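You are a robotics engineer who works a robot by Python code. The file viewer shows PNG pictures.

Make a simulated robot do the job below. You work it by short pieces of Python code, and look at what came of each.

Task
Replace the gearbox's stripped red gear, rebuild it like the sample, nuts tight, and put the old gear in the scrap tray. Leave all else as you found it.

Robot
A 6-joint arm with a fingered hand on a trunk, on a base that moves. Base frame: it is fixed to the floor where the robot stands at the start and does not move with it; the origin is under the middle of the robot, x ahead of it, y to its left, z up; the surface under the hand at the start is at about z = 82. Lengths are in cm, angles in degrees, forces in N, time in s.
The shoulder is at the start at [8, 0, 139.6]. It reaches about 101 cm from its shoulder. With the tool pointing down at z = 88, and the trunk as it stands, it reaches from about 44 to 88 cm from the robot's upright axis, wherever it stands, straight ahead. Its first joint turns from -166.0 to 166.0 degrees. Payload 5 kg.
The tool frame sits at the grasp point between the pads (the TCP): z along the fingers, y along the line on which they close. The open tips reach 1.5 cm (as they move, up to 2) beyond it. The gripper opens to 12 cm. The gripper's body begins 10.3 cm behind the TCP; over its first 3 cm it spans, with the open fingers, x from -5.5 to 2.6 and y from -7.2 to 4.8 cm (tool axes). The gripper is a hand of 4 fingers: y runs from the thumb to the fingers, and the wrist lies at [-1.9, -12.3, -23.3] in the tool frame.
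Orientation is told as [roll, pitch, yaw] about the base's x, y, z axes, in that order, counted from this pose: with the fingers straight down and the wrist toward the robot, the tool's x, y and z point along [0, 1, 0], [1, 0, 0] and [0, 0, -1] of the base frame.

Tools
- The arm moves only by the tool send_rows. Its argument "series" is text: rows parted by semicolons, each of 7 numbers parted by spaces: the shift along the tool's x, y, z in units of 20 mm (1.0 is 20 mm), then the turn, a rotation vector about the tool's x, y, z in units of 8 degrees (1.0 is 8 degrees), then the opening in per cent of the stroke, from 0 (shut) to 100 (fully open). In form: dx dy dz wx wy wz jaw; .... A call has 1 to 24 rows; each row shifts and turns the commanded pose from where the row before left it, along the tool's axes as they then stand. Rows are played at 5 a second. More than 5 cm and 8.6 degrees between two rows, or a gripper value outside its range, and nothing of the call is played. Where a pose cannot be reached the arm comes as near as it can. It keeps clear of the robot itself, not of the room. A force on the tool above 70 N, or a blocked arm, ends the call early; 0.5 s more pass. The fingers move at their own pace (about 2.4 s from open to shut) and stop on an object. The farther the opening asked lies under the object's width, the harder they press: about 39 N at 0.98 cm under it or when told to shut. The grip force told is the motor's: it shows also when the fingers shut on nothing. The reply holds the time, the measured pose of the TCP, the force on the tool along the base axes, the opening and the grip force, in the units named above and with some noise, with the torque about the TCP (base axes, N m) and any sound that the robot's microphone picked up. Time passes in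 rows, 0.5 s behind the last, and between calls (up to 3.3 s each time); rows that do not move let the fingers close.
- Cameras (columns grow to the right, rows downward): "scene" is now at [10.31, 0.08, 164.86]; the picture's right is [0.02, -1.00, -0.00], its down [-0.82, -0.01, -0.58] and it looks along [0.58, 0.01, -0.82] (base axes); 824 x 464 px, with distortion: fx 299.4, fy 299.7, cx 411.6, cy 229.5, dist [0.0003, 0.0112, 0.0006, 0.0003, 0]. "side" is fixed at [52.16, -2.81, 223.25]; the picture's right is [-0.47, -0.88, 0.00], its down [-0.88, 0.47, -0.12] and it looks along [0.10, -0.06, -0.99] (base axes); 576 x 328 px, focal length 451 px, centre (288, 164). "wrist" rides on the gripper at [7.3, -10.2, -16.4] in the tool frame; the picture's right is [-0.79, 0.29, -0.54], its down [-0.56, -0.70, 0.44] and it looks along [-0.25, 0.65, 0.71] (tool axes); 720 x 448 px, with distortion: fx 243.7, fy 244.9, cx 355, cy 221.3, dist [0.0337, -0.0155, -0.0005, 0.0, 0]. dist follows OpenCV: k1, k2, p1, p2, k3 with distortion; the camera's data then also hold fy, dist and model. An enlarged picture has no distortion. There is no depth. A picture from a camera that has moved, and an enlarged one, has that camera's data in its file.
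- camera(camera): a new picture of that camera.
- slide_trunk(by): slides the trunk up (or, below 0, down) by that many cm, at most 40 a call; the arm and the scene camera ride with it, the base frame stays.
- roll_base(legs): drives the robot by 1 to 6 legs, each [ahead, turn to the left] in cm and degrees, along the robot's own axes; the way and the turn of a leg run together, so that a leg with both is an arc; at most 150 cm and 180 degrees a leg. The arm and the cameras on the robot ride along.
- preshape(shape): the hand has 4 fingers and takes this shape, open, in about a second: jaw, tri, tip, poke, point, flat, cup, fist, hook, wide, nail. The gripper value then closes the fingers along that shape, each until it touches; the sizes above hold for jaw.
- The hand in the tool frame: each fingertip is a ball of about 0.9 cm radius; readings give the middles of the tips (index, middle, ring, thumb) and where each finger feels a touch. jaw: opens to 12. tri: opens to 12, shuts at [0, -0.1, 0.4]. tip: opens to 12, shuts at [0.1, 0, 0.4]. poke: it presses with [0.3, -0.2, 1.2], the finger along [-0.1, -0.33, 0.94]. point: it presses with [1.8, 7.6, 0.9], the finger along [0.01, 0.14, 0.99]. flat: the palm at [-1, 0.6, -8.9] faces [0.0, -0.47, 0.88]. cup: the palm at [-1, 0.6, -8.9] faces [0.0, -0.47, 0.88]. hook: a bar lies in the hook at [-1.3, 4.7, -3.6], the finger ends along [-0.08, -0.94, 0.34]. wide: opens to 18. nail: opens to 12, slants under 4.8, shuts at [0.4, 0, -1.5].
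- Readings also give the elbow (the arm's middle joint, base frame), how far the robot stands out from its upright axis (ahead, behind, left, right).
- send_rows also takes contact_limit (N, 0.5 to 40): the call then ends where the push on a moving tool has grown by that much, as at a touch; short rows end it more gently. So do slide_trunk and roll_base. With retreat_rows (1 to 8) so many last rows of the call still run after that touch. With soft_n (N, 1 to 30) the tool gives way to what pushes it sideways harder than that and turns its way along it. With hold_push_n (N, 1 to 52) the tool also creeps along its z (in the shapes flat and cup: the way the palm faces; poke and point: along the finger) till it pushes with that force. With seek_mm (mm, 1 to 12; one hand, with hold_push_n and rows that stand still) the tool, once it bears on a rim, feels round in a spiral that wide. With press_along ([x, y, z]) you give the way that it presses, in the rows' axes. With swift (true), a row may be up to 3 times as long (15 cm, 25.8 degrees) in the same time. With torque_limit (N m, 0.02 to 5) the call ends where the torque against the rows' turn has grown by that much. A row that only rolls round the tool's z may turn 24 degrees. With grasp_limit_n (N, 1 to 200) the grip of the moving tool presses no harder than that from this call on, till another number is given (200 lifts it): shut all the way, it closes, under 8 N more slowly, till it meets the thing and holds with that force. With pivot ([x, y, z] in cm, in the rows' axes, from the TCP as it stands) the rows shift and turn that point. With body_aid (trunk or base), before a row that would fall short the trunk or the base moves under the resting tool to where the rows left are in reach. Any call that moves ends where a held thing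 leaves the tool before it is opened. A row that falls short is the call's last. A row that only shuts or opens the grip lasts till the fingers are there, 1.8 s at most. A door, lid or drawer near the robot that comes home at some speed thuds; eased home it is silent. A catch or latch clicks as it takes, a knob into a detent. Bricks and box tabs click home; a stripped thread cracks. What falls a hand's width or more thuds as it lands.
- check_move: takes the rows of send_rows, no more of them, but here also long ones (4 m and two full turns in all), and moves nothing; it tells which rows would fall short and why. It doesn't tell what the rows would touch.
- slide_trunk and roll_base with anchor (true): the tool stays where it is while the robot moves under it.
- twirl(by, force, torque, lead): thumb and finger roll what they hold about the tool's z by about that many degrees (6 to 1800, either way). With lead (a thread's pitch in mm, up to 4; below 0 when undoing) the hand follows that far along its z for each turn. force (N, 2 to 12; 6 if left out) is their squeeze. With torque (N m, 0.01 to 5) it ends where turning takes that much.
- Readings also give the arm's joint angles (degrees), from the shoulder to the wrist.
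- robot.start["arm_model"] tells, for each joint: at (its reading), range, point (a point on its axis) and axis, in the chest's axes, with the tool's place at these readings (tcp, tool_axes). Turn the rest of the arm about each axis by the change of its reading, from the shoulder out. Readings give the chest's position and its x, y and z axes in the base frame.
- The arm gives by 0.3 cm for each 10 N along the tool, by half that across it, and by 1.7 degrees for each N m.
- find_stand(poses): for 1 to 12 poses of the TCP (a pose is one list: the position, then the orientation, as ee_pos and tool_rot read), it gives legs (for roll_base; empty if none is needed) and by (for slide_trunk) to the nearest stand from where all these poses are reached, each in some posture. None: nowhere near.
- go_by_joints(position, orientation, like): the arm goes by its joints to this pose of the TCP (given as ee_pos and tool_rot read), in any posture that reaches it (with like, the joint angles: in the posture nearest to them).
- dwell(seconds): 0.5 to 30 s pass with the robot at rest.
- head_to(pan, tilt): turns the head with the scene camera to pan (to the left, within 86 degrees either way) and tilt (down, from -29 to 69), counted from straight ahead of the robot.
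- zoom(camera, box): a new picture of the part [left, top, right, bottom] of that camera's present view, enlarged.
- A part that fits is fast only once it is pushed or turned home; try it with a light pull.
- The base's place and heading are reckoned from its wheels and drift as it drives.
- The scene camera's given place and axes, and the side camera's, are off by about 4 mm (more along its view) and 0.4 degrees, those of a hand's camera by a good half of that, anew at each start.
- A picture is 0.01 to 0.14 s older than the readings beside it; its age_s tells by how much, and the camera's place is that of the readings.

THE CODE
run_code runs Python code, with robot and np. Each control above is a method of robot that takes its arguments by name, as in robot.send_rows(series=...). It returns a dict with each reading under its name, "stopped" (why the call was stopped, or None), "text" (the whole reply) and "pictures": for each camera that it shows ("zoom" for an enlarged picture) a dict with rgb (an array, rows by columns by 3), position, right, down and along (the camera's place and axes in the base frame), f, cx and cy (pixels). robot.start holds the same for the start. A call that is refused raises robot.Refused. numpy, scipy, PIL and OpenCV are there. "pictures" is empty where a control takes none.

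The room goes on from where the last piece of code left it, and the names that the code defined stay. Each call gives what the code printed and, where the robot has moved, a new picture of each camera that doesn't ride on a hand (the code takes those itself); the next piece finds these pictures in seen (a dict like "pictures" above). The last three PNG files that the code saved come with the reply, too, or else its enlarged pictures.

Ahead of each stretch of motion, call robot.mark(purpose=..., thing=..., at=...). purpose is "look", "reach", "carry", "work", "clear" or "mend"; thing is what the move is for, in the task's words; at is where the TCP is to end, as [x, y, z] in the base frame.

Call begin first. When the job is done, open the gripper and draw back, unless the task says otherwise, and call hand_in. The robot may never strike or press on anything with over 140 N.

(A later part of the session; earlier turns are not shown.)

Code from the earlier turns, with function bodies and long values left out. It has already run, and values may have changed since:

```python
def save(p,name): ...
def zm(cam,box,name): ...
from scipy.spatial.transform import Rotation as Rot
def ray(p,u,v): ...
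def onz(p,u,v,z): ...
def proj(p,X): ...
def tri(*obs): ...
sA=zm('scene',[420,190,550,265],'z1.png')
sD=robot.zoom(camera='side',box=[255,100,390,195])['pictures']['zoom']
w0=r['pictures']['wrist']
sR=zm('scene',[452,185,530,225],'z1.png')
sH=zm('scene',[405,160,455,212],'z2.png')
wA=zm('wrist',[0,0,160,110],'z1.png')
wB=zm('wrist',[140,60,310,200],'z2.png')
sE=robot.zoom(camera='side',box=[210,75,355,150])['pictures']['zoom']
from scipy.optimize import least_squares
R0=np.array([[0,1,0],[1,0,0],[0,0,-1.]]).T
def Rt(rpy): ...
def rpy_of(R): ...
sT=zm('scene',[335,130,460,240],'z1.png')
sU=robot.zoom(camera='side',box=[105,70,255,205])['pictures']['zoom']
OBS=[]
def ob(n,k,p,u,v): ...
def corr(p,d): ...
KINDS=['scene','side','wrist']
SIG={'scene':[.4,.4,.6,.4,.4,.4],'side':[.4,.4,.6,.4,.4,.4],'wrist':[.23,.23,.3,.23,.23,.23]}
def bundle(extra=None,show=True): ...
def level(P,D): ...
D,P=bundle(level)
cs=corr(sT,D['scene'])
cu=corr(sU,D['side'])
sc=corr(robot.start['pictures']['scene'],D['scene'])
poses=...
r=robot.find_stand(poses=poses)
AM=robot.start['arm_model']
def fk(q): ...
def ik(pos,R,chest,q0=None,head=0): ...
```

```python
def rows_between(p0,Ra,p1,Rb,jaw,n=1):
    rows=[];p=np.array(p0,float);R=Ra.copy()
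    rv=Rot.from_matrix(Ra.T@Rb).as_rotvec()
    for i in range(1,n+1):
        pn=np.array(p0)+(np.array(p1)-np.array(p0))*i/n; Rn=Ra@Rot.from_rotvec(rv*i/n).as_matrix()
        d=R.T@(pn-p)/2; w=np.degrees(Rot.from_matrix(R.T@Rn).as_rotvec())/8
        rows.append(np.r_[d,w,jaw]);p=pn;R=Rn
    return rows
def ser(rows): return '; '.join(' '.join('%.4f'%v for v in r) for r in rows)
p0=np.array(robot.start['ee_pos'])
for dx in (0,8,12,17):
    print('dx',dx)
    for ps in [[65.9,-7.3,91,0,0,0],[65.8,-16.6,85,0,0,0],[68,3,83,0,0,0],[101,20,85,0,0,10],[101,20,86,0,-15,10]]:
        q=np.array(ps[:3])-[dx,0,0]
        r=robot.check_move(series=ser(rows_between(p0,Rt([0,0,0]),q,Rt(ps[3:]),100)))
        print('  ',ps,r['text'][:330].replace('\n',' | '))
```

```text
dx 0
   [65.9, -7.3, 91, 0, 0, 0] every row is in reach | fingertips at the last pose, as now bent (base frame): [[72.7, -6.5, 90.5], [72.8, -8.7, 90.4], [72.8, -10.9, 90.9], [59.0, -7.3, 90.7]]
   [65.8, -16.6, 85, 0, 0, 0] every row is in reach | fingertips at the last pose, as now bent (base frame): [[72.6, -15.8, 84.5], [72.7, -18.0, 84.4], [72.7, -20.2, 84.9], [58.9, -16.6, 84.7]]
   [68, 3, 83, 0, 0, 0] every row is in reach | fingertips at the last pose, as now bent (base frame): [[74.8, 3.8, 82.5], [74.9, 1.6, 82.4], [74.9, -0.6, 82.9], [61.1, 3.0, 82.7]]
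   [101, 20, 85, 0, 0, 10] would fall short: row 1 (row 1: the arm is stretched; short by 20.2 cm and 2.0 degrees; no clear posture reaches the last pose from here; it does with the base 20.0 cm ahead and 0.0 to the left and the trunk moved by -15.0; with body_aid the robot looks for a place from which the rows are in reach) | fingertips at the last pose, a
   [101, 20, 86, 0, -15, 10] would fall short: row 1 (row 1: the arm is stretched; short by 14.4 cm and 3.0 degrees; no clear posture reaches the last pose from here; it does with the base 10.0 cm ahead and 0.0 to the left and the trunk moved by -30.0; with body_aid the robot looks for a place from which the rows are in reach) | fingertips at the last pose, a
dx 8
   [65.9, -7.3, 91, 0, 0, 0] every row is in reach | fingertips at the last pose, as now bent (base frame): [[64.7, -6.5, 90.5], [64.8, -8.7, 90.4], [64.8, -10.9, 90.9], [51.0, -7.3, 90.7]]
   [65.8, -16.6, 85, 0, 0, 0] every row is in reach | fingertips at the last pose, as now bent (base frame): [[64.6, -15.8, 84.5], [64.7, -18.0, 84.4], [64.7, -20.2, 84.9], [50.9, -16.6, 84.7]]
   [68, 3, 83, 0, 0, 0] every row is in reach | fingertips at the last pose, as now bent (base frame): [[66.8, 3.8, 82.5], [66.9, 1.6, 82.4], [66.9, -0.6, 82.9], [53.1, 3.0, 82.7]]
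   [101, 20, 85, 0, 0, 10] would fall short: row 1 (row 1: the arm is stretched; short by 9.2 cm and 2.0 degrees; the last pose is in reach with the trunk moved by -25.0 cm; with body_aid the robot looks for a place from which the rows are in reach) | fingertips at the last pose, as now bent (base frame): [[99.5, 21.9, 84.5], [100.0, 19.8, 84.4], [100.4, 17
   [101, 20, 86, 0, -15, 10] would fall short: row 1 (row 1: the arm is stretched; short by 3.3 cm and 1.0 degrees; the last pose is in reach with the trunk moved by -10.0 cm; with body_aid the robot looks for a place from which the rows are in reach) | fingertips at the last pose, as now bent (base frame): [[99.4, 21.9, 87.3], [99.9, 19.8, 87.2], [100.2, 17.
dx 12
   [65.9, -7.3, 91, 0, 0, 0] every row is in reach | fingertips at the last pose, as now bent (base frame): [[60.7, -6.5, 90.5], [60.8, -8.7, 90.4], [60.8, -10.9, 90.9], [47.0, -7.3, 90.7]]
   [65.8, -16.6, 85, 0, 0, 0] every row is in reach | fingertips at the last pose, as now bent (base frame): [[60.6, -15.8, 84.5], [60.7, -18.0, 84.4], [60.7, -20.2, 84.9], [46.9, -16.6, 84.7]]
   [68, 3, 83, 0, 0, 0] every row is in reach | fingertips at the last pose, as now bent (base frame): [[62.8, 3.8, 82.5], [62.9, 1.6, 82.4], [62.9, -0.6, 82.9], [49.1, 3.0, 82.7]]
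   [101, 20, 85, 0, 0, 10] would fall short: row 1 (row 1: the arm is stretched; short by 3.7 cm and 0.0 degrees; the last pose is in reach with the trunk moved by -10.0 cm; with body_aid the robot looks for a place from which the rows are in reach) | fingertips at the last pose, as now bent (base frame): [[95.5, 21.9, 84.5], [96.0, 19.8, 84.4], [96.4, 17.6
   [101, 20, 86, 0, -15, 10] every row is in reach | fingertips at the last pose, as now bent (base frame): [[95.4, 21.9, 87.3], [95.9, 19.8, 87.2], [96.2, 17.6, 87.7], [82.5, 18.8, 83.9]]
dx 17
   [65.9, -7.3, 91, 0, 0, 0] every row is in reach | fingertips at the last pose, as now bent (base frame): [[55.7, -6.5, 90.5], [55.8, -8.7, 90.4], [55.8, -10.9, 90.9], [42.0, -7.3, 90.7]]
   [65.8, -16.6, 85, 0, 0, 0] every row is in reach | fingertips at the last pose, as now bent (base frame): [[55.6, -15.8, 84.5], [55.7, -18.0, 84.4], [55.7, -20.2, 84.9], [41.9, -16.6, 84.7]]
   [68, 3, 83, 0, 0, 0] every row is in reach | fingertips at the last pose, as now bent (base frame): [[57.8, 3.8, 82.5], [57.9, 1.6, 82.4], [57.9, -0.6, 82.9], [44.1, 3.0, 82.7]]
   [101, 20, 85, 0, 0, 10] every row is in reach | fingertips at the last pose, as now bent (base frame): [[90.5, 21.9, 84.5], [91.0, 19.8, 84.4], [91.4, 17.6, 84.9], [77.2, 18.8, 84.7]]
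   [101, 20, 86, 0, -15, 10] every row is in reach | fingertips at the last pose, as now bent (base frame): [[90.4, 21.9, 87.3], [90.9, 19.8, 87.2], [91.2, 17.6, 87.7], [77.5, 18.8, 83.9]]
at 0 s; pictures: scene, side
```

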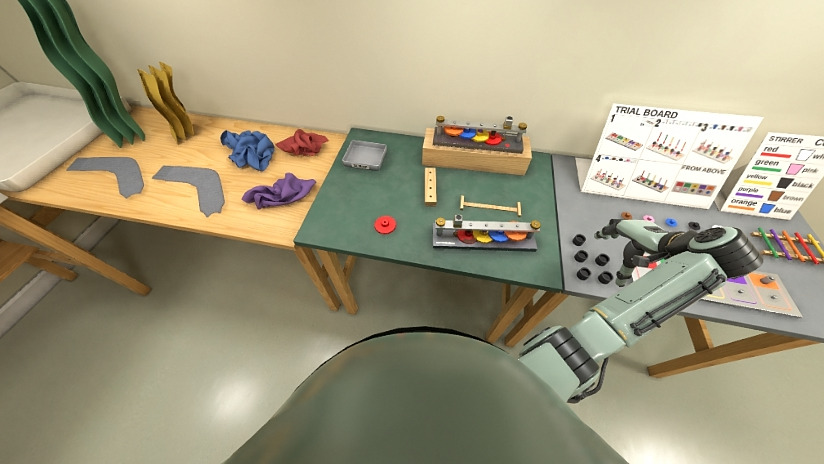

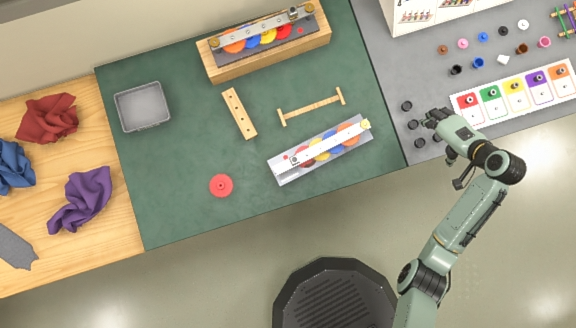

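```python
S=robot.start
def upd(r,show=True):
    global S
    S=r
    if show:
        keys=['time_s','ee_pos','tool_rot','contact_force','torque','grip_width','finger_force','stopped']
        print(' | '.join('%s %s'%(k,r.get(k)) for k in keys))
        extra=[l for l in r['text'].split('\n') if not any(l.startswith(k) for k in ['time_s','ee_pos','tool_rot','contact_force:','torque:','grip_width','finger_force','shape','fingertips:','joint angles','elbow','trunk travel','robot x','stands out','chest ','head pan'])]
        if extra: print('   ',' / '.join(extra)[:900])
    return r
JAW=100.
def plan(wps,rpy=None,jaw=None,v=3.0,rnd=1.5,nmin=2,jaw_from=0.0,jaw_to=1.0,rot_from=0.0,rot_to=1.0,p0=None,R_0=None):
    """smooth rows through waypoints; v = top speed in cm per row"""
    p0=np.array(S['ee_pos'] if p0 is None else p0,float); Ra=Rt(S['tool_rot']) if R_0 is None else R_0
    Rb=Ra if rpy is None else Rt(rpy)
    pts=[p0]+[np.array(w,float) for w in wps]
    dense=[pts[0]]
    for i in range(1,len(pts)-1):
        a,b,c=pts[i-1],pts[i],pts[i+1]; la=np.linalg.norm(b-a);lc=np.linalg.norm(c-b)
        ra=min(rnd,la/2);rc=min(rnd,lc/2)
        s=b+(a-b)/max(la,1e-9)*ra;e=b+(c-b)/max(lc,1e-9)*rc
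        for t in np.linspace(0,1,12): dense.append((1-t)**2*s+2*t*(1-t)*b+t*t*e)
    dense.append(pts[-1]);dense=np.array(dense)
    sl=np.r_[0,np.cumsum(np.linalg.norm(np.diff(dense,axis=0),axis=1)+1e-9)];L=sl[-1]
    rv=Rot.from_matrix(Ra.T@Rb).as_rotvec();ang=np.degrees(np.linalg.norm(rv))
    n=int(min(24,max(nmin,np.ceil(1.5*L/v),np.ceil(1.5*ang/7.5/(rot_to-rot_from)))))
    j0=JAW; j1=j0 if jaw is None else jaw
    rows=[];p=p0;R=Ra
    for i in range(1,n+1):
        t=i/n; s=3*t*t-2*t**3
        pn=np.array([np.interp(s*L,sl,dense[:,k]) for k in range(3)])
        Rn=Ra@Rot.from_rotvec(rv*np.clip((s-rot_from)/(rot_to-rot_from),0,1)).as_matrix()
        jj=j0+(j1-j0)*np.clip((t-jaw_from)/(jaw_to-jaw_from),0,1)
        rows.append(np.r_[R.T@(pn-p)/2,np.degrees(Rot.from_matrix(R.T@Rn).as_rotvec())/8,jj]);p=pn;R=Rn
    return rows
def send(rows,show=True,**kw):
    global JAW
    r=robot.send_rows(series=ser(rows),**kw); JAW=float(rows[-1][6]); return upd(r,show)
def go(wps,rpy=None,jaw=None,v=3.0,kw=None,show=True,**pk):
    return send(plan(wps,rpy,jaw,v,**pk),show,**(kw or {}))
def still(n,jaw=None): return [np.r_[0,0,0,0,0,0,JAW if jaw is None else jaw] for _ in range(n)]
def pct(w): return w/12*100
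def wpic(name='w.png'):
    p=robot.camera(camera='wrist')['pictures']['wrist']; save(p,name); return p
def zq(cam,box,name=None):
    p=robot.zoom(camera=cam,box=[float(b) for b in box])['pictures']['zoom']
    if name: save(p,name)
    return p
def wz(w,X,half=60,name='z1.png'):
    u,v=proj(corr(w,D['wrist']),X)[0]; hw=half; hh=half*448/720
    u=np.clip(u,hw,720-hw);v=np.clip(v,hh,448-hh)
    return zq('wrist',[round(u-hw),round(v-hh),round(u+hw),round(v+hh)],name)
robot.mark(purpose='reach',thing='right thumb nut',at=[65.5,-36.25,90.8])
r=upd(robot.preshape(shape='tip')); print(r['fingertips'])
r=go([[65.47,-36.25,96.0]],[0,0,0],pct(5.0),jaw_to=0.7); print(r['fingertips'],r['joint angles'])
w1=wpic(); w1a=wz(w1,P['studR'],60,'z1.png'); w1b=wz(w1,P['s2'],90,'z2.png')
```

```text
time_s 0.9 | ee_pos [50.82, -50.27, 96.95] | tool_rot [0.0, 0.0, -0.1] | contact_force [-0.4, -0.3, 0.2] | torque [0.01, -0.02, 0.0] | grip_width 11.6 | finger_force 0.1 | stopped None
[[-0.07, 6.42, 0.5], [-1.17, -0.41, -4.95], [-3.3, -0.79, -6.39], [-0.02, -6.94, 0.23]]
time_s 3.6 | ee_pos [65.4, -36.27, 95.83] | tool_rot [0.0, 0.1, 0.0] | contact_force [0.0, 0.5, 0.7] | torque [0.03, 0.02, -0.02] | grip_width 4.88 | finger_force 0.0 | stopped None
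    joints allow a turn about the tool's z of: [140.0, -60.0]
[[0.02, 3.45, 0.39], [-1.21, -0.4, -5.58], [-3.36, -0.82, -6.5], [0.05, -3.56, 0.26]] [40.2, 35.1, 0.0, 79.5, 22.9, -85.2, -36.0]
at 4 s; pictures: scene, side, w.png, z1.png, z2.png
```

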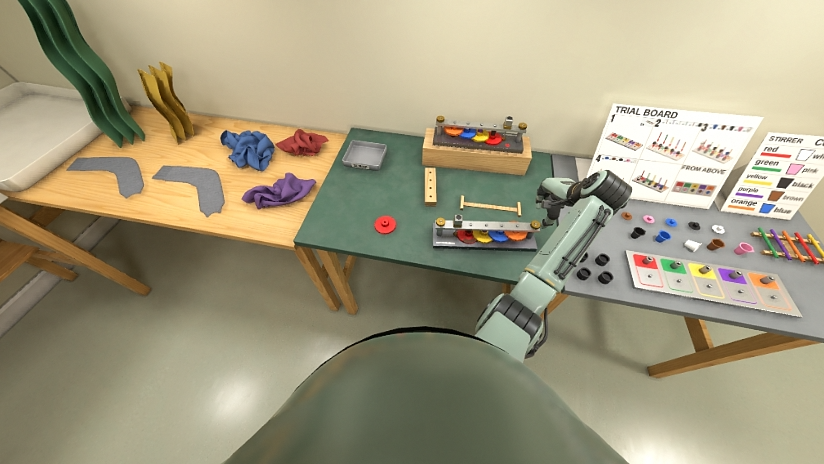

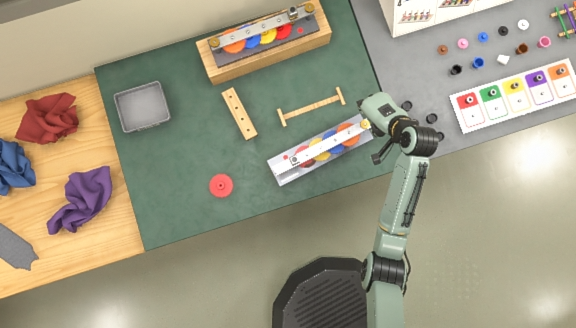

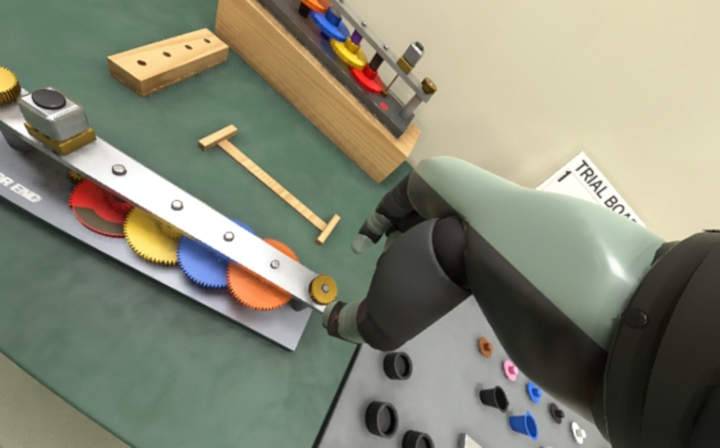

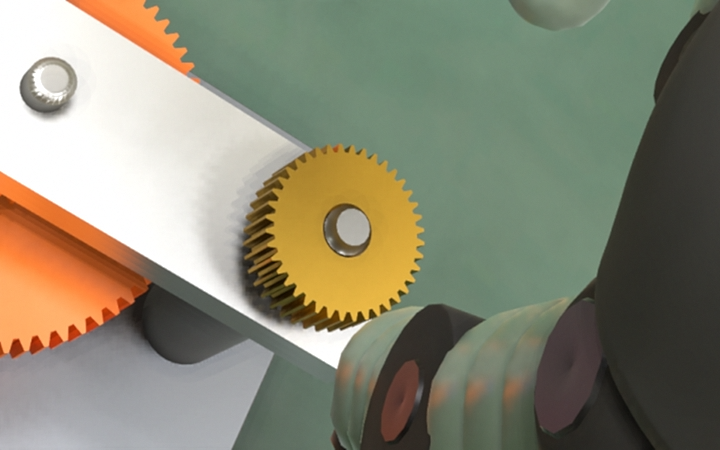

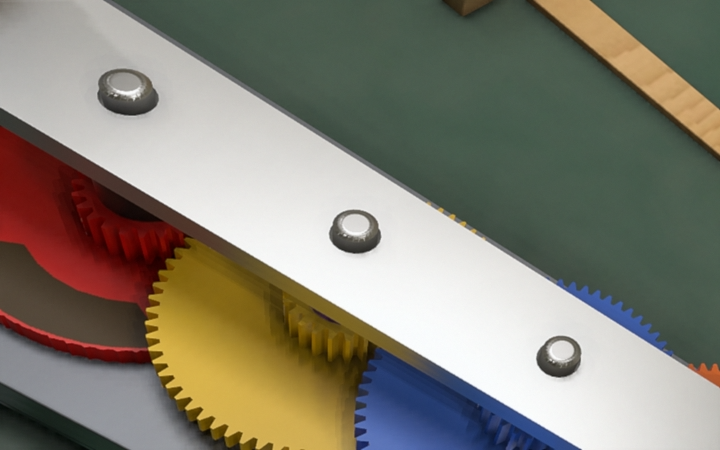

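```python
ob('studR','wrist',w1a,352,226); ob('s4','wrist',w1a,54,77)
ob('s1','wrist',w1b,124,82); ob('s2','wrist',w1b,354.5,223); ob('s3','wrist',w1b,561,350)
w1c=zq('wrist',[290,0,440,120],'z1.png')
w1d=zq('wrist',[0,55,120,165],'z2.png')
w1e=zq('wrist',[100,20,250,160],'z3.png')
D,P=bundle(level)
c=corr(w1a,D['wrist'])
for z in (90.6,90.8,91.0):
    a=onz(c,347,146,z);b=onz(c,347,320,z);l=onz(c,269,232,z);rr=onz(c,425,232,z)
    print(z,(a+b)/2,np.linalg.norm(a-b),(l+rr)/2,np.linalg.norm(l-rr))
```

```text
{'scene': array([-0.23, -0.13, -0.  , -0.02, -0.36, -0.39]), 'side': array([ 0.05, -0.01,  0.01, -0.11,  0.02, -0.16]), 'wrist': array([ 0.02,  0.06,  0.02,  0.12,  0.03, -0.09])}
baseBL [70.43 -5.3  83.74] [0.04, 0.04]
baseFL [61.51 -5.12 83.74] [0.01, 0.01]
baseFR [ 61.07 -38.1   83.74] [0.04, 0.02, 0.03]
h1 [93.74 -4.59 84.42] [0.01, 0.01]
h2 [89.7  -4.58 84.47] [0.0, 0.0]
h3 [85.69 -4.57 84.46] [0.01, 0.01]
h4 [81.7  -4.58 84.43] [0.01, 0.01]
motor [ 65.83 -12.37  93.29] [0.01, 0.01]
new [70.38 10.97 83.91] [0.01, 0.01]
rLbl [ 83.54 -15.79  83.13] [0.02, 0.02]
rLfr [ 77.52 -15.92  83.16] [0.05, 0.06]
rRbr [ 80.87 -36.58  83.16] [0.03, 0.01, 0.02]
rRfr [ 74.96 -35.79  83.14] [0.02, 0.02]
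s1 [ 65.76 -16.53  89.84] [0.01, 0.03, 0.02, 0.01]
s2 [ 65.7  -21.34  89.84] [0.01, 0.01, 0.02, 0.02]
s3 [ 65.63 -26.14  89.85] [0.01, 0.01, 0.02, 0.01]
s4 [ 65.6  -30.95  89.84] [0.01, 0.02, 0.01, 0.02]
studL [65.91 -7.16 91.04] [0.02, 0.02]
studR [ 65.49 -36.17  91.04] [0.03, 0.01, 0.05, 0.03]
90.6 [ 65.57 -36.25  90.6 ] 2.8487708984372486 [ 65.57 -36.3   90.6 ] 2.864679632635301
90.8 [ 65.47 -36.19  90.8 ] 2.822562886320043 [ 65.47 -36.24  90.8 ] 2.8383252639616954
91.0 [ 65.38 -36.12  91.  ] 2.796354874202809 [ 65.38 -36.17  91.  ] 2.8119708952880824
at 4 s; pictures: z1.png, z2.png, z3.png
```

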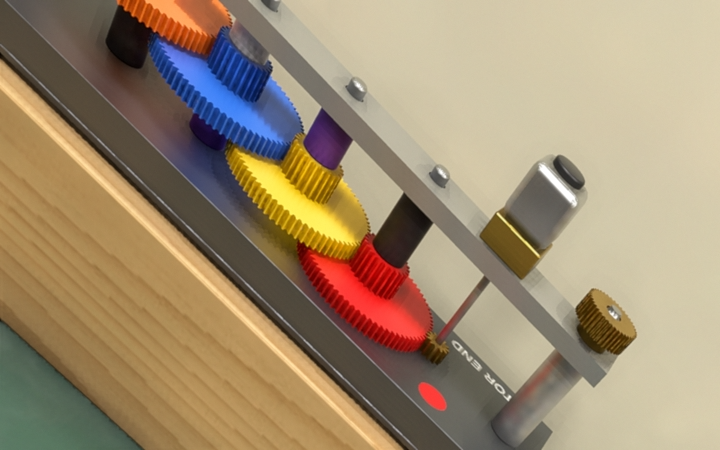

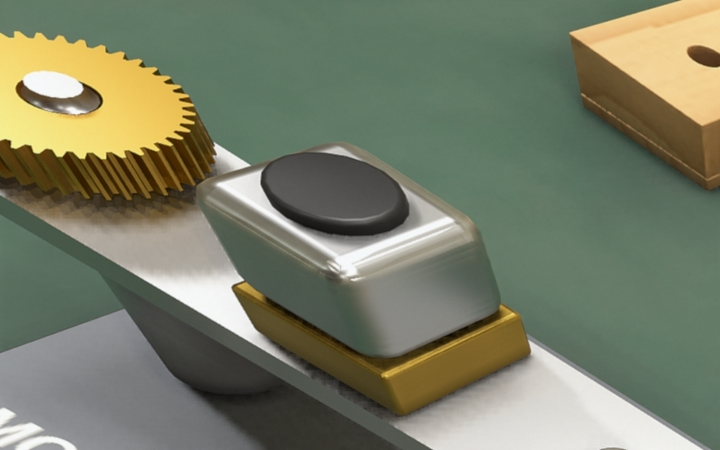

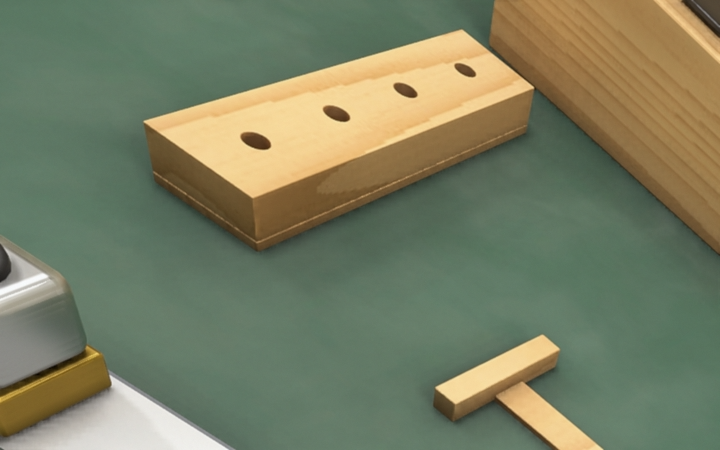

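```python
NR=np.array([65.49,-36.19]); NL=np.array([65.91,-7.16])
r=go([[*NR,90.7]],[0,0,0],pct(3.8),v=2.0); print(r['fingertips'])
w2=wpic(); w2a=wz(w2,P['studR'],60,'z1.png')
robot.mark(purpose='work',thing='right thumb nut',at=[*NR,91.0])
r=upd(robot.twirl(by=-360,force=10,lead=-1.5)); print(r['text'])
w3=wpic(); w3a=wz(w3,P['studR'],60,'z2.png')
```

```text
time_s 4.9 | ee_pos [65.41, -36.24, 90.71] | tool_rot [0.0, 0.0, 0.0] | contact_force [-0.5, -0.1, 0.4] | torque [0.0, -0.01, 0.05] | grip_width 3.75 | finger_force 0.2 | stopped None
    joints allow a turn about the tool's z of: [130.0, -50.0]
[[-0.04, 2.74, 0.53], [-1.16, -0.49, -5.58], [-3.27, -0.75, -6.6], [-0.01, -2.79, 0.29]]
time_s 69.7 | ee_pos [65.37, -36.04, 90.84] | tool_rot [-0.7, -0.4, 30.3] | contact_force [0.5, -0.4, -0.2] | torque [0.05, 0.04, 0.01] | grip_width 3.08 | finger_force 0.0 | stopped None
    mean force: [0.17, 0.13, 0.03] / fingers rolled: -331.0 / strokes: 6
time_s: 69.7
ee_pos: [65.37, -36.04, 90.84]
tool_rot: [-0.7, -0.4, 30.3]
contact_force: [0.5, -0.4, -0.2]
mean force: [0.17, 0.13, 0.03]
torque: [0.05, 0.04, 0.01]
grip_width: 3.08
finger_force: 0.0
shape: tip
fingertips: [[-0.06, 2.46, 0.46], [-1.18, -0.37, -5.63], [-3.27, -0.75, -6.6], [-0.05, -2.64, 0.44]]
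joint angles: [42.7, 42.6, 0.0, 57.2, 35.4, -87.1, -70.9]
elbow: [30.64, -20.56, 111.98]
trunk travel left (down, up): [-67.5, 16.5]
robot x, y, heading: [0.12, -0.13, 0.2]
stands out: [71.7, 29.6, 33.8, 50.2]
chest position: [0.11, -0.09, 139.59]
chest axes: [[1.0, 0.0, -0.0001], [0.0, 1.0, 0.0002], [0.0001, -0.0002, 1.0]]
head pan, tilt: [0.9, 54.8]
fingers rolled: -331.0
strokes: 6
at 70 s; pictures: scene, side, z1.png, w.png, z2.png
```

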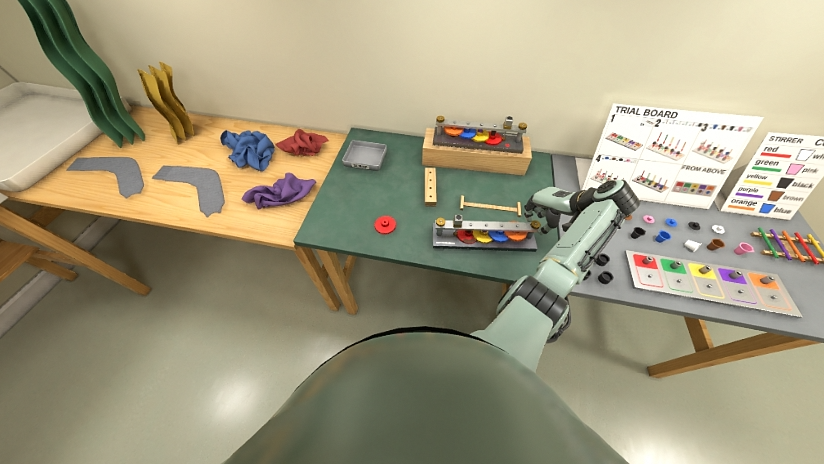

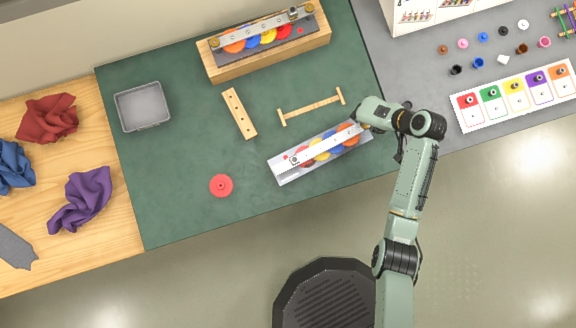

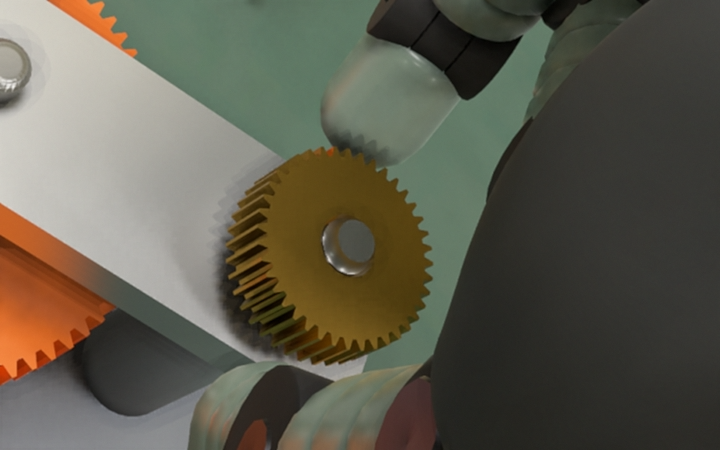

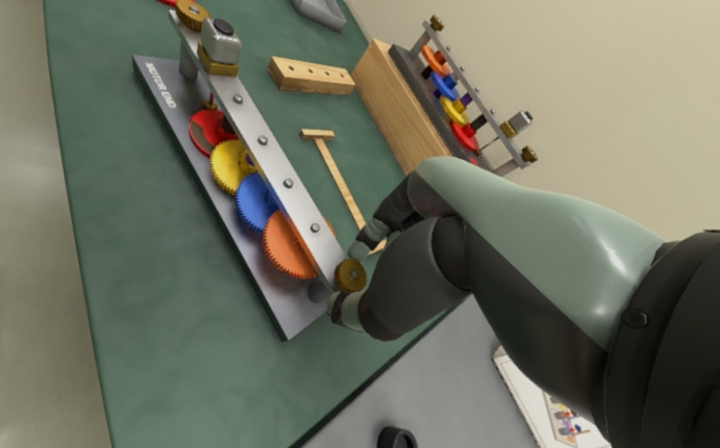

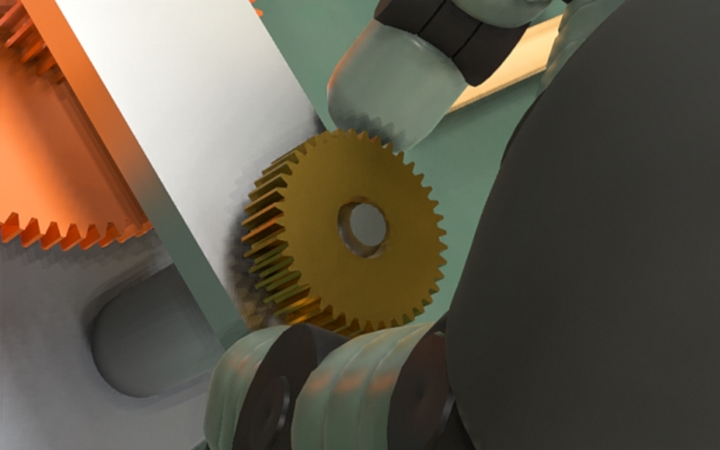

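```python
ob('studR','wrist',w2a,356,240); ob('studR','wrist',w3a,366.5,223.5)
wa=wz(w3,P['s3'],70,'z1.png'); wb=wz(w3,P['s1'],70,'z2.png'); 
D,P=bundle(level,show=False);print(D,P['studR'])
def zaxis(p,u,v,xy):
    o,d=ray(p,u,v); t=((np.array(xy)-o[:2])@d[:2])/(d[:2]@d[:2]); X=o+t*d; return X
for p,uv in [(w2a,(348.5,247)),(w3a,(363,227))]:
    print(zaxis(corr(p,D['wrist']),*uv,P['studR'][:2]))
print(zaxis(corr(w1a,D['wrist']),347,231,P['studR'][:2]))
```

```text
{'scene': array([-0.32, -0.16, -0.02, -0.02, -0.39, -0.34]), 'side': array([ 0.05, -0.02, -0.03, -0.13, -0.03, -0.12]), 'wrist': array([-0.08, -0.05,  0.03,  0.09,  0.  , -0.12])} [ 65.48 -36.05  91.03]
[ 65.39 -36.19  90.64]
[ 65.48 -36.07  90.96]
[ 65.49 -36.04  90.81]
at 70 s; pictures: z1.png, z2.png
```

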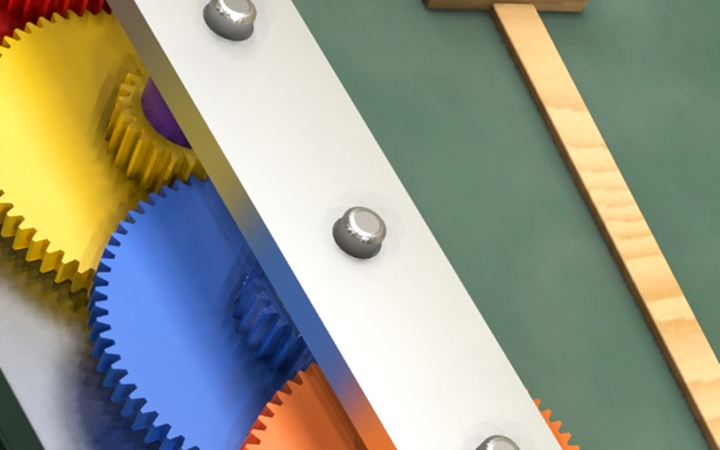

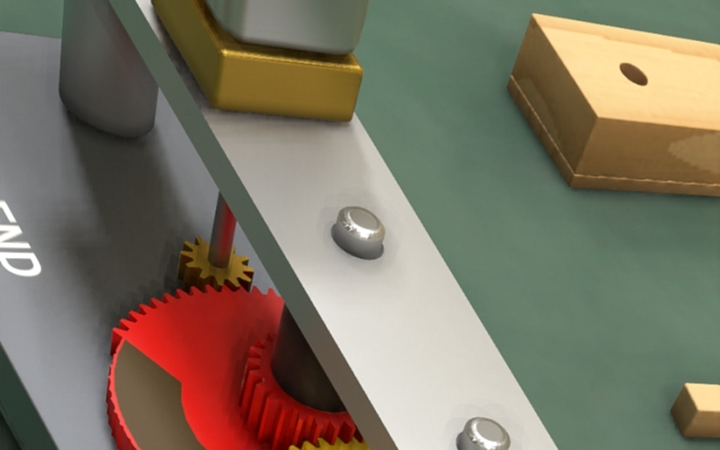

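```python
ps=[robot.camera(camera='wrist')['pictures']['wrist'] for i in range(6)]
np.set_printoptions(precision=4,suppress=True)
for p in ps: print(p['position'],p['right'],p['along'],p['age_s'])
print(w3a['position'],w3a['along'], wa['position'],wa['along'])
print(w2['position'],w2['along'],w2a['position'],w2a['along'])
print(w1['position'],w1['along'],w1a['position'],w1a['along'])
np.set_printoptions(precision=2,suppress=True)
print(robot.camera(camera='wrist').keys())
```

```text
[ 52.75 -34.64 107.35] [ 0.6378 -0.5353  0.5539] [ 0.7004  0.1037 -0.7062] 0.017
[ 52.75 -34.64 107.35] [ 0.6378 -0.5353  0.5539] [ 0.7004  0.1037 -0.7062] 0.017
[ 52.75 -34.64 107.35] [ 0.6378 -0.5353  0.5539] [ 0.7004  0.1037 -0.7062] 0.017
[ 52.75 -34.64 107.35] [ 0.6378 -0.5353  0.5539] [ 0.7004  0.1037 -0.7062] 0.017
[ 52.75 -34.64 107.35] [ 0.6378 -0.5353  0.5539] [ 0.7004  0.1037 -0.7062] 0.017
[ 52.75 -34.64 107.35] [ 0.6378 -0.5353  0.5539] [ 0.7004  0.1037 -0.7062] 0.017
[ 52.75 -34.64 107.35] [ 0.7004  0.1037 -0.7062] [ 52.75 -34.64 107.35] [ 0.7004  0.1037 -0.7062]
[ 55.17 -28.83 107.22] [ 0.6528 -0.2518 -0.7145] [ 55.17 -28.83 107.22] [ 0.6528 -0.2518 -0.7145]
[ 55.31 -28.76 112.37] [ 0.6526 -0.2523 -0.7145] [ 55.31 -28.76 112.37] [ 0.6526 -0.2523 -0.7145]
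dict_keys(['stopped', 'text', 'taken', 'pictures'])
at 70 s; pictures: none, as the robot has not moved
```

```python
robot.mark(purpose='work',thing='right thumb nut',at=[*NR,91.6])
r=upd(robot.twirl(by=-1500,force=8,lead=-1.25))
w4=wpic(); w4a=wz(w4,P['studR'],60,'z2.png')
```

```text
time_s 142.2 | ee_pos [65.35, -36.06, 91.28] | tool_rot [-0.1, -0.6, 29.6] | contact_force [0.3, 1.1, -0.1] | torque [0.0, -0.01, 0.01] | grip_width 3.03 | finger_force 0.1 | stopped None
    mean force: [-0.18, 0.21, -0.15] / fingers rolled: -360.0 / strokes: 6
at 142 s; pictures: scene, side, w.png, z2.png
```

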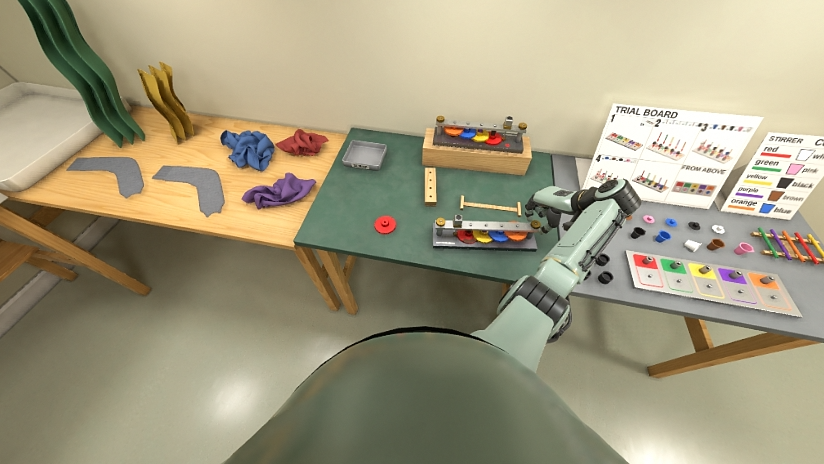

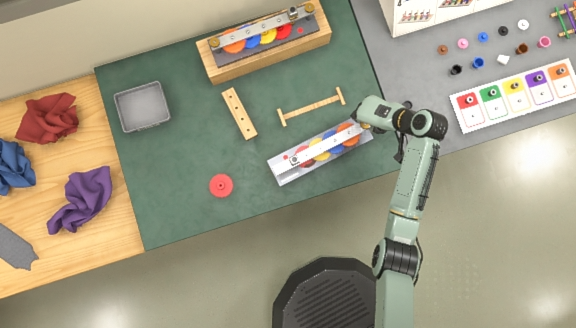

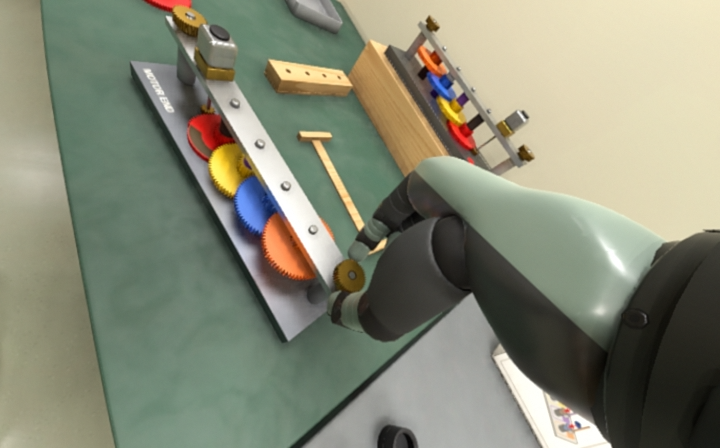

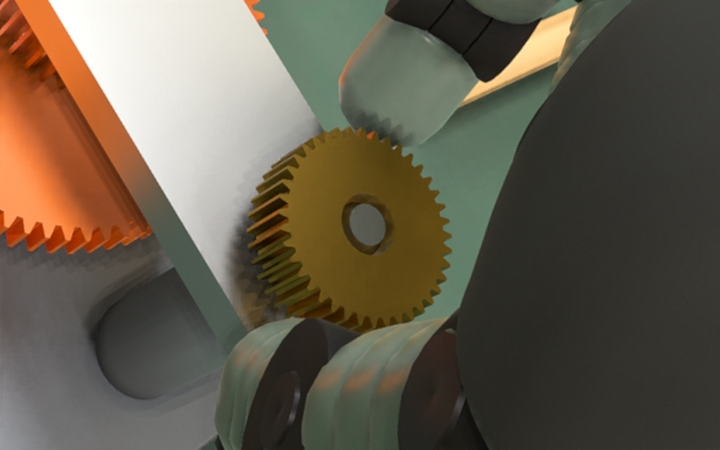

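```python
print(w3a['position'],w4a['position'])
def tool_of(p):
    # tool pose that belongs to a wrist picture
    Ac=np.array([[-0.79,0.29,-0.54],[-0.56,-0.70,0.44],[-0.25,0.65,0.71]]).T
    A=np.stack([p['right'],p['down'],p['along']],1)
    R=A@CAMA.T; U,_,Vt=np.linalg.svd(R);R=U@Vt
    return np.array(p['position'])-R@CAMP,R
# mount from the first pictures
Ms=[];Ps=[]
for p,pos,rp in [(w0,[50.83,-50.26,96.93],[0,0,0]),(w1,[65.4,-36.27,95.83],[0,.1,0]),(w2,[65.41,-36.24,90.71],[0,0,0]),(w3,[65.37,-36.04,90.84],[-.7,-.4,30.3]),(w4,[65.35,-36.06,91.28],[-.1,-.6,29.6])]:
    R=Rt(rp);A=np.stack([p['right'],p['down'],p['along']],1);Ms.append(R.T@A);Ps.append(R.T@(p['position']-pos))
    print(Ps[-1],np.degrees(Rot.from_matrix(Ms[-1]@Ms[0].T).as_rotvec()))
CAMA=Rot.from_matrix(np.array(Ms)).mean().as_matrix();CAMP=np.mean(Ps,0);print(CAMP,CAMA)
print(zaxis(corr(w4a,D['wrist']),367,225,P['studR'][:2]),zaxis(corr(w4a,D['wrist']),367.5,224,P['studR'][:2]))
print(S['text'])
```

```text
[ 52.75 -34.64 107.35] [ 52.8  -34.71 107.79]
[  7.29 -10.18 -16.54] [ 0. -0.  0.]
[  7.51 -10.12 -16.52] [-0.1   0.08  0.11]
[  7.41 -10.24 -16.51] [-0.    0.08  0.07]
[  7.37 -10.07 -16.67] [-0.03  0.04  0.3 ]
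[  7.34 -10.07 -16.63] [-0.05 -0.07  0.02]
[  7.39 -10.14 -16.57] [[-0.79 -0.56 -0.25]
 [ 0.29 -0.7   0.65]
 [-0.54  0.44  0.71]]
[ 65.48 -36.07  91.21] [ 65.48 -36.06  91.23]
time_s: 142.2
ee_pos: [65.35, -36.06, 91.28]
tool_rot: [-0.1, -0.6, 29.6]
contact_force: [0.3, 1.1, -0.1]
mean force: [-0.18, 0.21, -0.15]
torque: [0.0, -0.01, 0.01]
grip_width: 3.03
finger_force: 0.1
shape: tip
fingertips: [[-0.06, 2.46, 0.46], [-1.05, -0.39, -5.51], [-3.27, -0.75, -6.6], [0.04, -2.64, 0.34]]
joint angles: [42.8, 42.7, 0.0, 57.3, 35.6, -87.4, -70.0]
elbow: [30.38, -20.73, 112.31]
trunk travel left (down, up): [-67.5, 16.5]
robot x, y, heading: [0.12, -0.13, 0.2]
stands out: [71.7, 29.6, 33.8, 50.3]
chest position: [0.11, -0.09, 139.59]
chest axes: [[1.0, 0.0, -0.0001], [0.0, 1.0, 0.0001], [0.0001, -0.0001, 1.0]]
head pan, tilt: [0.9, 54.8]
fingers rolled: -360.0
strokes: 6
at 142 s; pictures: none, as the robot has not moved
```

```python
L=[]
for i in range(6):
    r=robot.dwell(seconds=0.5); p=robot.camera(camera='wrist')['pictures']['wrist']; tp,tR=tool_of(p)
    L.append(r['ee_pos']+r['tool_rot']+list(tp)+list(rpy_of(tR))); print(np.array(L[-1]),r['joint angles'])
print(np.mean(L,0),np.std(L,0)); S=r
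print(robot.check_move(series='0 0 0 0 0 0 25')['text'])
print(np.mean(L,0)[:3]+np.array(r['fingertips'])@Rt(np.mean(L,0)[3:6]).T)
```

```text
[ 65.35 -36.06  91.27  -0.1   -0.6   29.6   65.45 -36.07  91.35  -0.2
  -0.61  29.68] [42.8, 42.7, 0.0, 57.3, 35.6, -87.4, -70.0]
[ 65.35 -36.06  91.27  -0.1   -0.6   29.6   65.45 -36.07  91.35  -0.19
  -0.61  29.68] [42.8, 42.7, 0.0, 57.3, 35.6, -87.4, -70.0]
[ 65.35 -36.06  91.27  -0.1   -0.6   29.6   65.45 -36.07  91.35  -0.2
  -0.62  29.68] [42.8, 42.7, 0.0, 57.3, 35.6, -87.4, -70.0]
[ 65.35 -36.06  91.28  -0.1   -0.6   29.6   65.45 -36.07  91.35  -0.2
  -0.62  29.68] [42.8, 42.7, 0.0, 57.3, 35.6, -87.4, -70.0]
[ 65.35 -36.06  91.28  -0.1   -0.6   29.6   65.45 -36.07  91.35  -0.2
  -0.61  29.68] [42.8, 42.7, 0.0, 57.3, 35.6, -87.4, -70.0]
[ 65.35 -36.06  91.27  -0.1   -0.6   29.6   65.45 -36.07  91.35  -0.2
  -0.61  29.68] [42.8, 42.7, 0.0, 57.3, 35.6, -87.4, -70.0]
[ 65.35 -36.06  91.27  -0.1   -0.6   29.6   65.45 -36.07  91.35  -0.2
  -0.61  29.68] [0. 0. 0. 0. 0. 0. 0. 0. 0. 0. 0. 0.]
every row is in reach
fingertips at the last pose, as now bent (base frame): [[67.6, -34.8, 90.7], [65.5, -37.2, 96.8], [66.2, -39.3, 97.8], [63.1, -37.3, 90.9]]
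[[ 67.52 -34.9   90.84]
 [ 65.47 -37.19  96.78]
 [ 66.25 -39.3   97.87]
 [ 63.04 -37.33  90.91]]
at 145 s; pictures: scene, side
```

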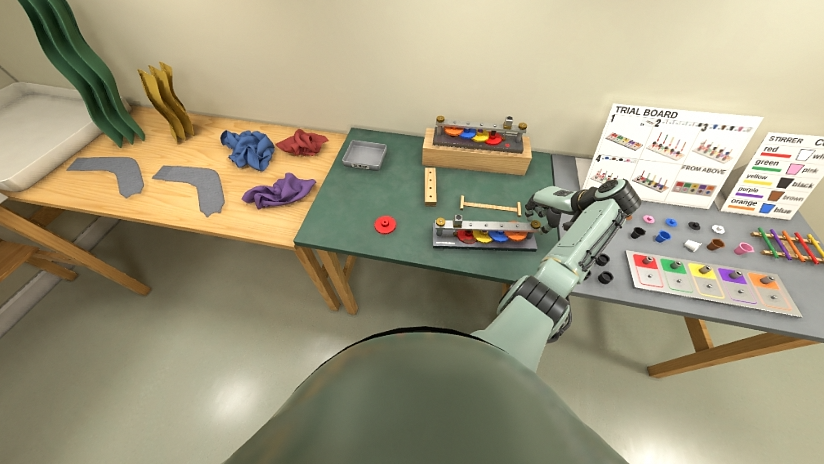

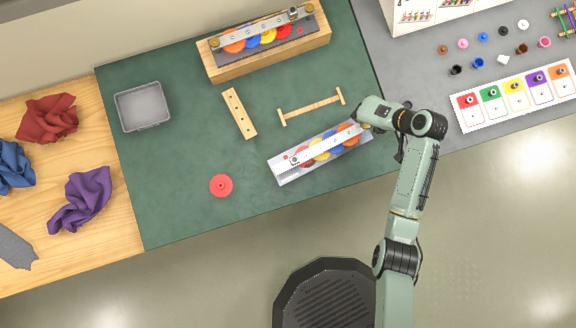

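```python
r=upd(robot.twirl(by=-360,force=8,lead=-1.0))
w4=wpic(); w4a=zq('wrist',[290,238,410,313],'z2.png')
```

```text
time_s 199.8 | ee_pos [65.23, -36.18, 91.52] | tool_rot [-0.2, -1.1, 29.6] | contact_force [-0.3, 0.5, 0.5] | torque [0.03, 0.01, -0.03] | grip_width 2.63 | finger_force 0.1 | stopped None
    mean force: [-0.04, 0.09, 0.0] / fingers rolled: -360.0 / strokes: 5
at 200 s; pictures: scene, side, w.png, z2.png
```

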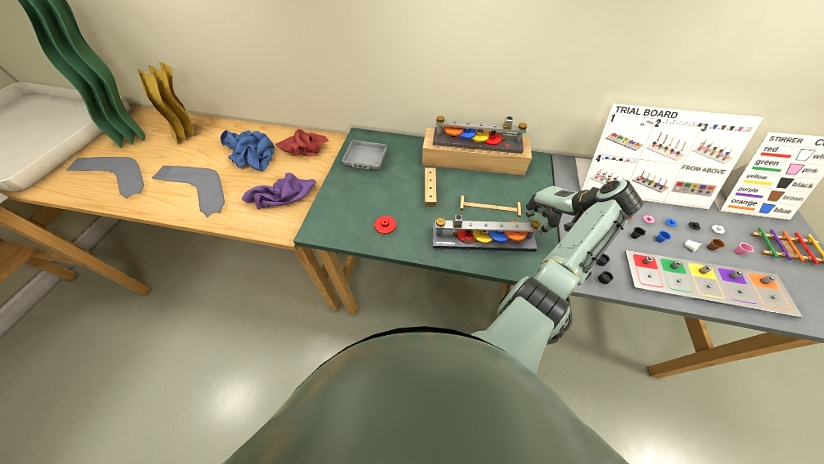

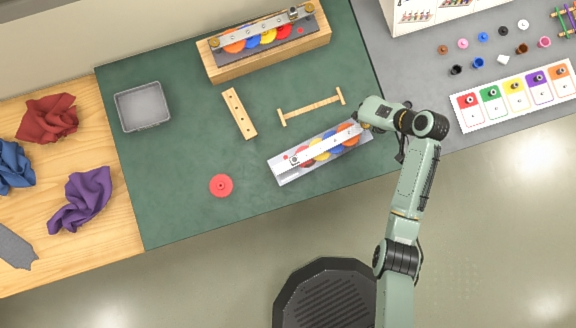

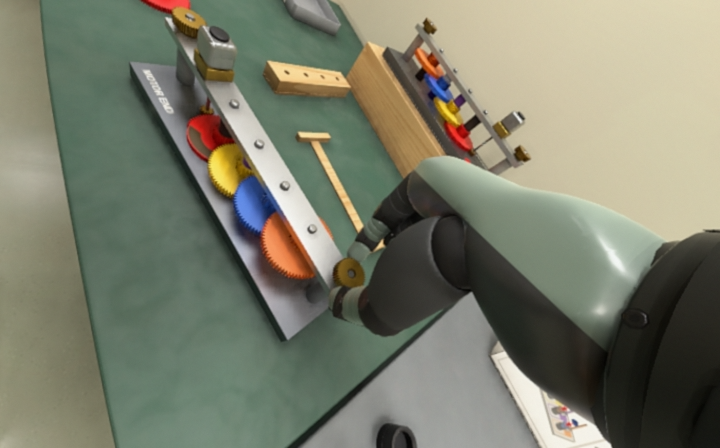

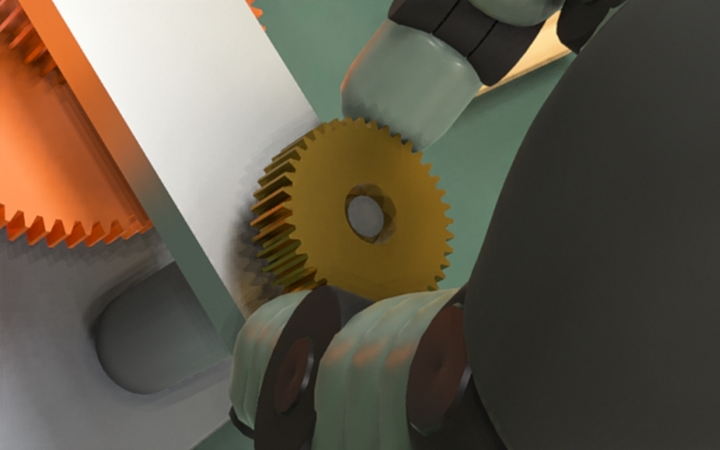

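```python
# commanded pose by dead reckoning (the readings scatter by about 0.08 cm)
CP=np.array(S['ee_pos'],float); CR=Rt(S['tool_rot']); JAW=pct(S['grip_width'])
def resync():
    global CP,CR
    CP=np.array(S['ee_pos'],float); CR=Rt(S['tool_rot'])
def send(rows,show=True,**kw):
    global JAW,CP,CR
    r=robot.send_rows(series=ser(rows),**kw); JAW=float(rows[-1][6]); upd(r,show)
    if r['stopped'] or 'hold_push_n' in kw or 'soft_n' in kw: resync()
    else:
        for q in rows:
            q=np.round(q,4); CP=CP+CR@q[:3]*2; CR=CR@Rot.from_rotvec(np.radians(q[3:6]*8)).as_matrix()
        if show: print('    read - commanded',np.array(r['ee_pos'])-CP,np.degrees(Rot.from_matrix(Rt(r['tool_rot'])@CR.T).as_rotvec()))
    return r
def go(wps,rpy=None,jaw=None,v=3.0,kw=None,show=True,tail=0,**pk):
    rows=plan(wps,rpy,jaw,v,p0=CP,R_0=CR,**pk)
    rows+= [np.r_[np.zeros(6),rows[-1][6]]]*min(tail,24-len(rows))
    return send(rows,show,**(kw or {}))
def spin(deg,dz,jaw,n):
    """rows that only roll about the tool's z (deg>0: clockwise from above), eased; dz up in cm"""
    t=np.linspace(0,1,n+1); s=0.5*t+0.5*(3*t*t-2*t**3); ds=np.diff(s)
    return [np.r_[0,0,-dz*d/2,0,0,deg*d/8,jaw] for d in ds]
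def feel(r): return {k:v for k,v in r.items() if 'touch' in k or 'mean' in k}
NR=np.array([65.48,-36.1])
robot.mark(purpose='work',thing='right thumb nut',at=[*NR,91.05])
send(still(1,pct(3.9)),show=False)
go([[*NR,91.0]],[0,0,-90],pct(3.9))
w5=wpic('w0.png'); w5a=zq('wrist',[290,238,410,313],'z1.png')
```

```text
time_s 206.2 | ee_pos [65.44, -36.1, 91.11] | tool_rot [0.2, 0.1, -89.5] | contact_force [0.6, 0.6, 1.2] | torque [0.07, 0.02, -0.02] | grip_width 3.99 | finger_force 0.0 | stopped None
    touch: [-, -, -, [0.97, -2.98, 1.52]] / joints allow a turn about the tool's z of: [50.0, -140.0]
    read - commanded [-0.04 -0.    0.11] [ 0.1 -0.2  0.5]
at 206 s; pictures: scene, side, w0.png, z1.png
```

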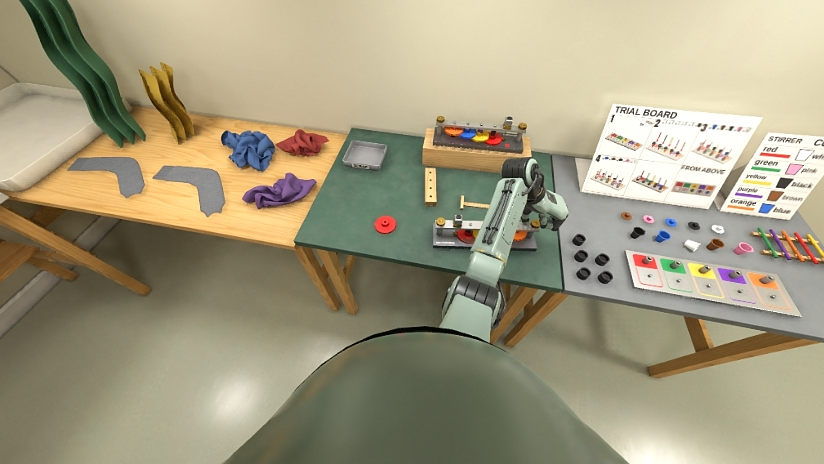

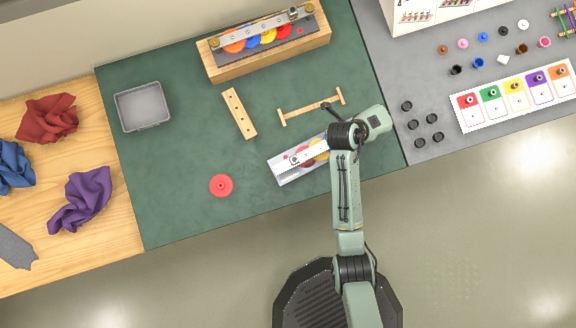

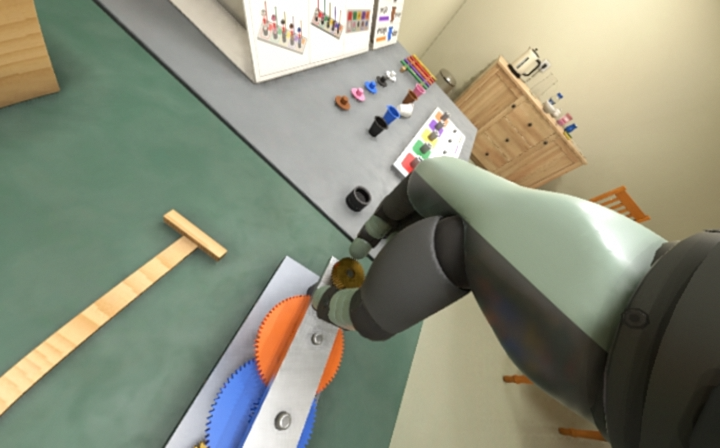

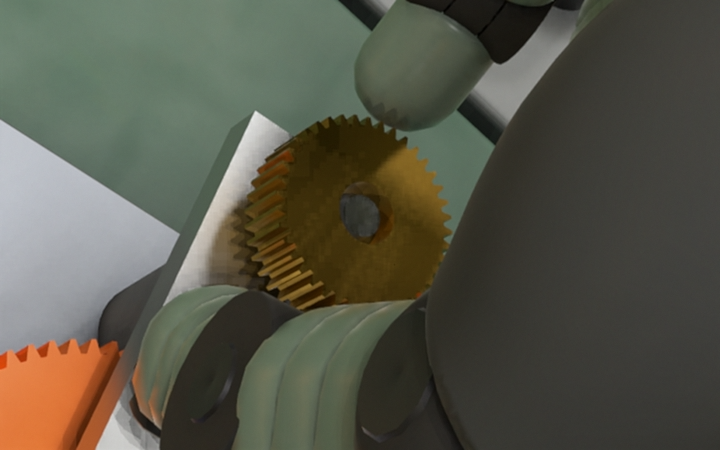

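```python
print(S['fingertips'])
r=go([[*NR,91.22]],[0,0,-90],pct(3.9),tail=2); print(r['fingertips'])
w5=wpic('w0.png'); w5a=zq('wrist',[290,238,410,313],'z1.png'); w5b=zq('wrist',[240,320,360,440],'z2.png')
```

```text
[[0.09, 2.89, 0.47], [-1.11, -0.37, -5.44], [-3.28, -0.77, -6.56], [1.53, -2.84, 0.34]]
time_s 207.6 | ee_pos [65.51, -36.24, 91.13] | tool_rot [0.2, 0.1, -89.9] | contact_force [0.6, -0.8, 0.8] | torque [0.0, 0.01, -0.03] | grip_width 3.93 | finger_force 0.1 | stopped None
    mean force: [0.09, 0.31, 0.71] / touch: [-, -, -, [0.23, -3.49, 1.46]] / joints allow a turn about the tool's z of: [40.0, -140.0]
    read - commanded [ 0.03 -0.14 -0.09] [ 0.1 -0.2  0.1]
[[0.01, 2.88, 0.59], [-1.11, -0.37, -5.44], [-3.28, -0.77, -6.56], [-0.19, -3.01, 0.37]]
at 208 s; pictures: scene, side, w0.png, z1.png, z2.png
```

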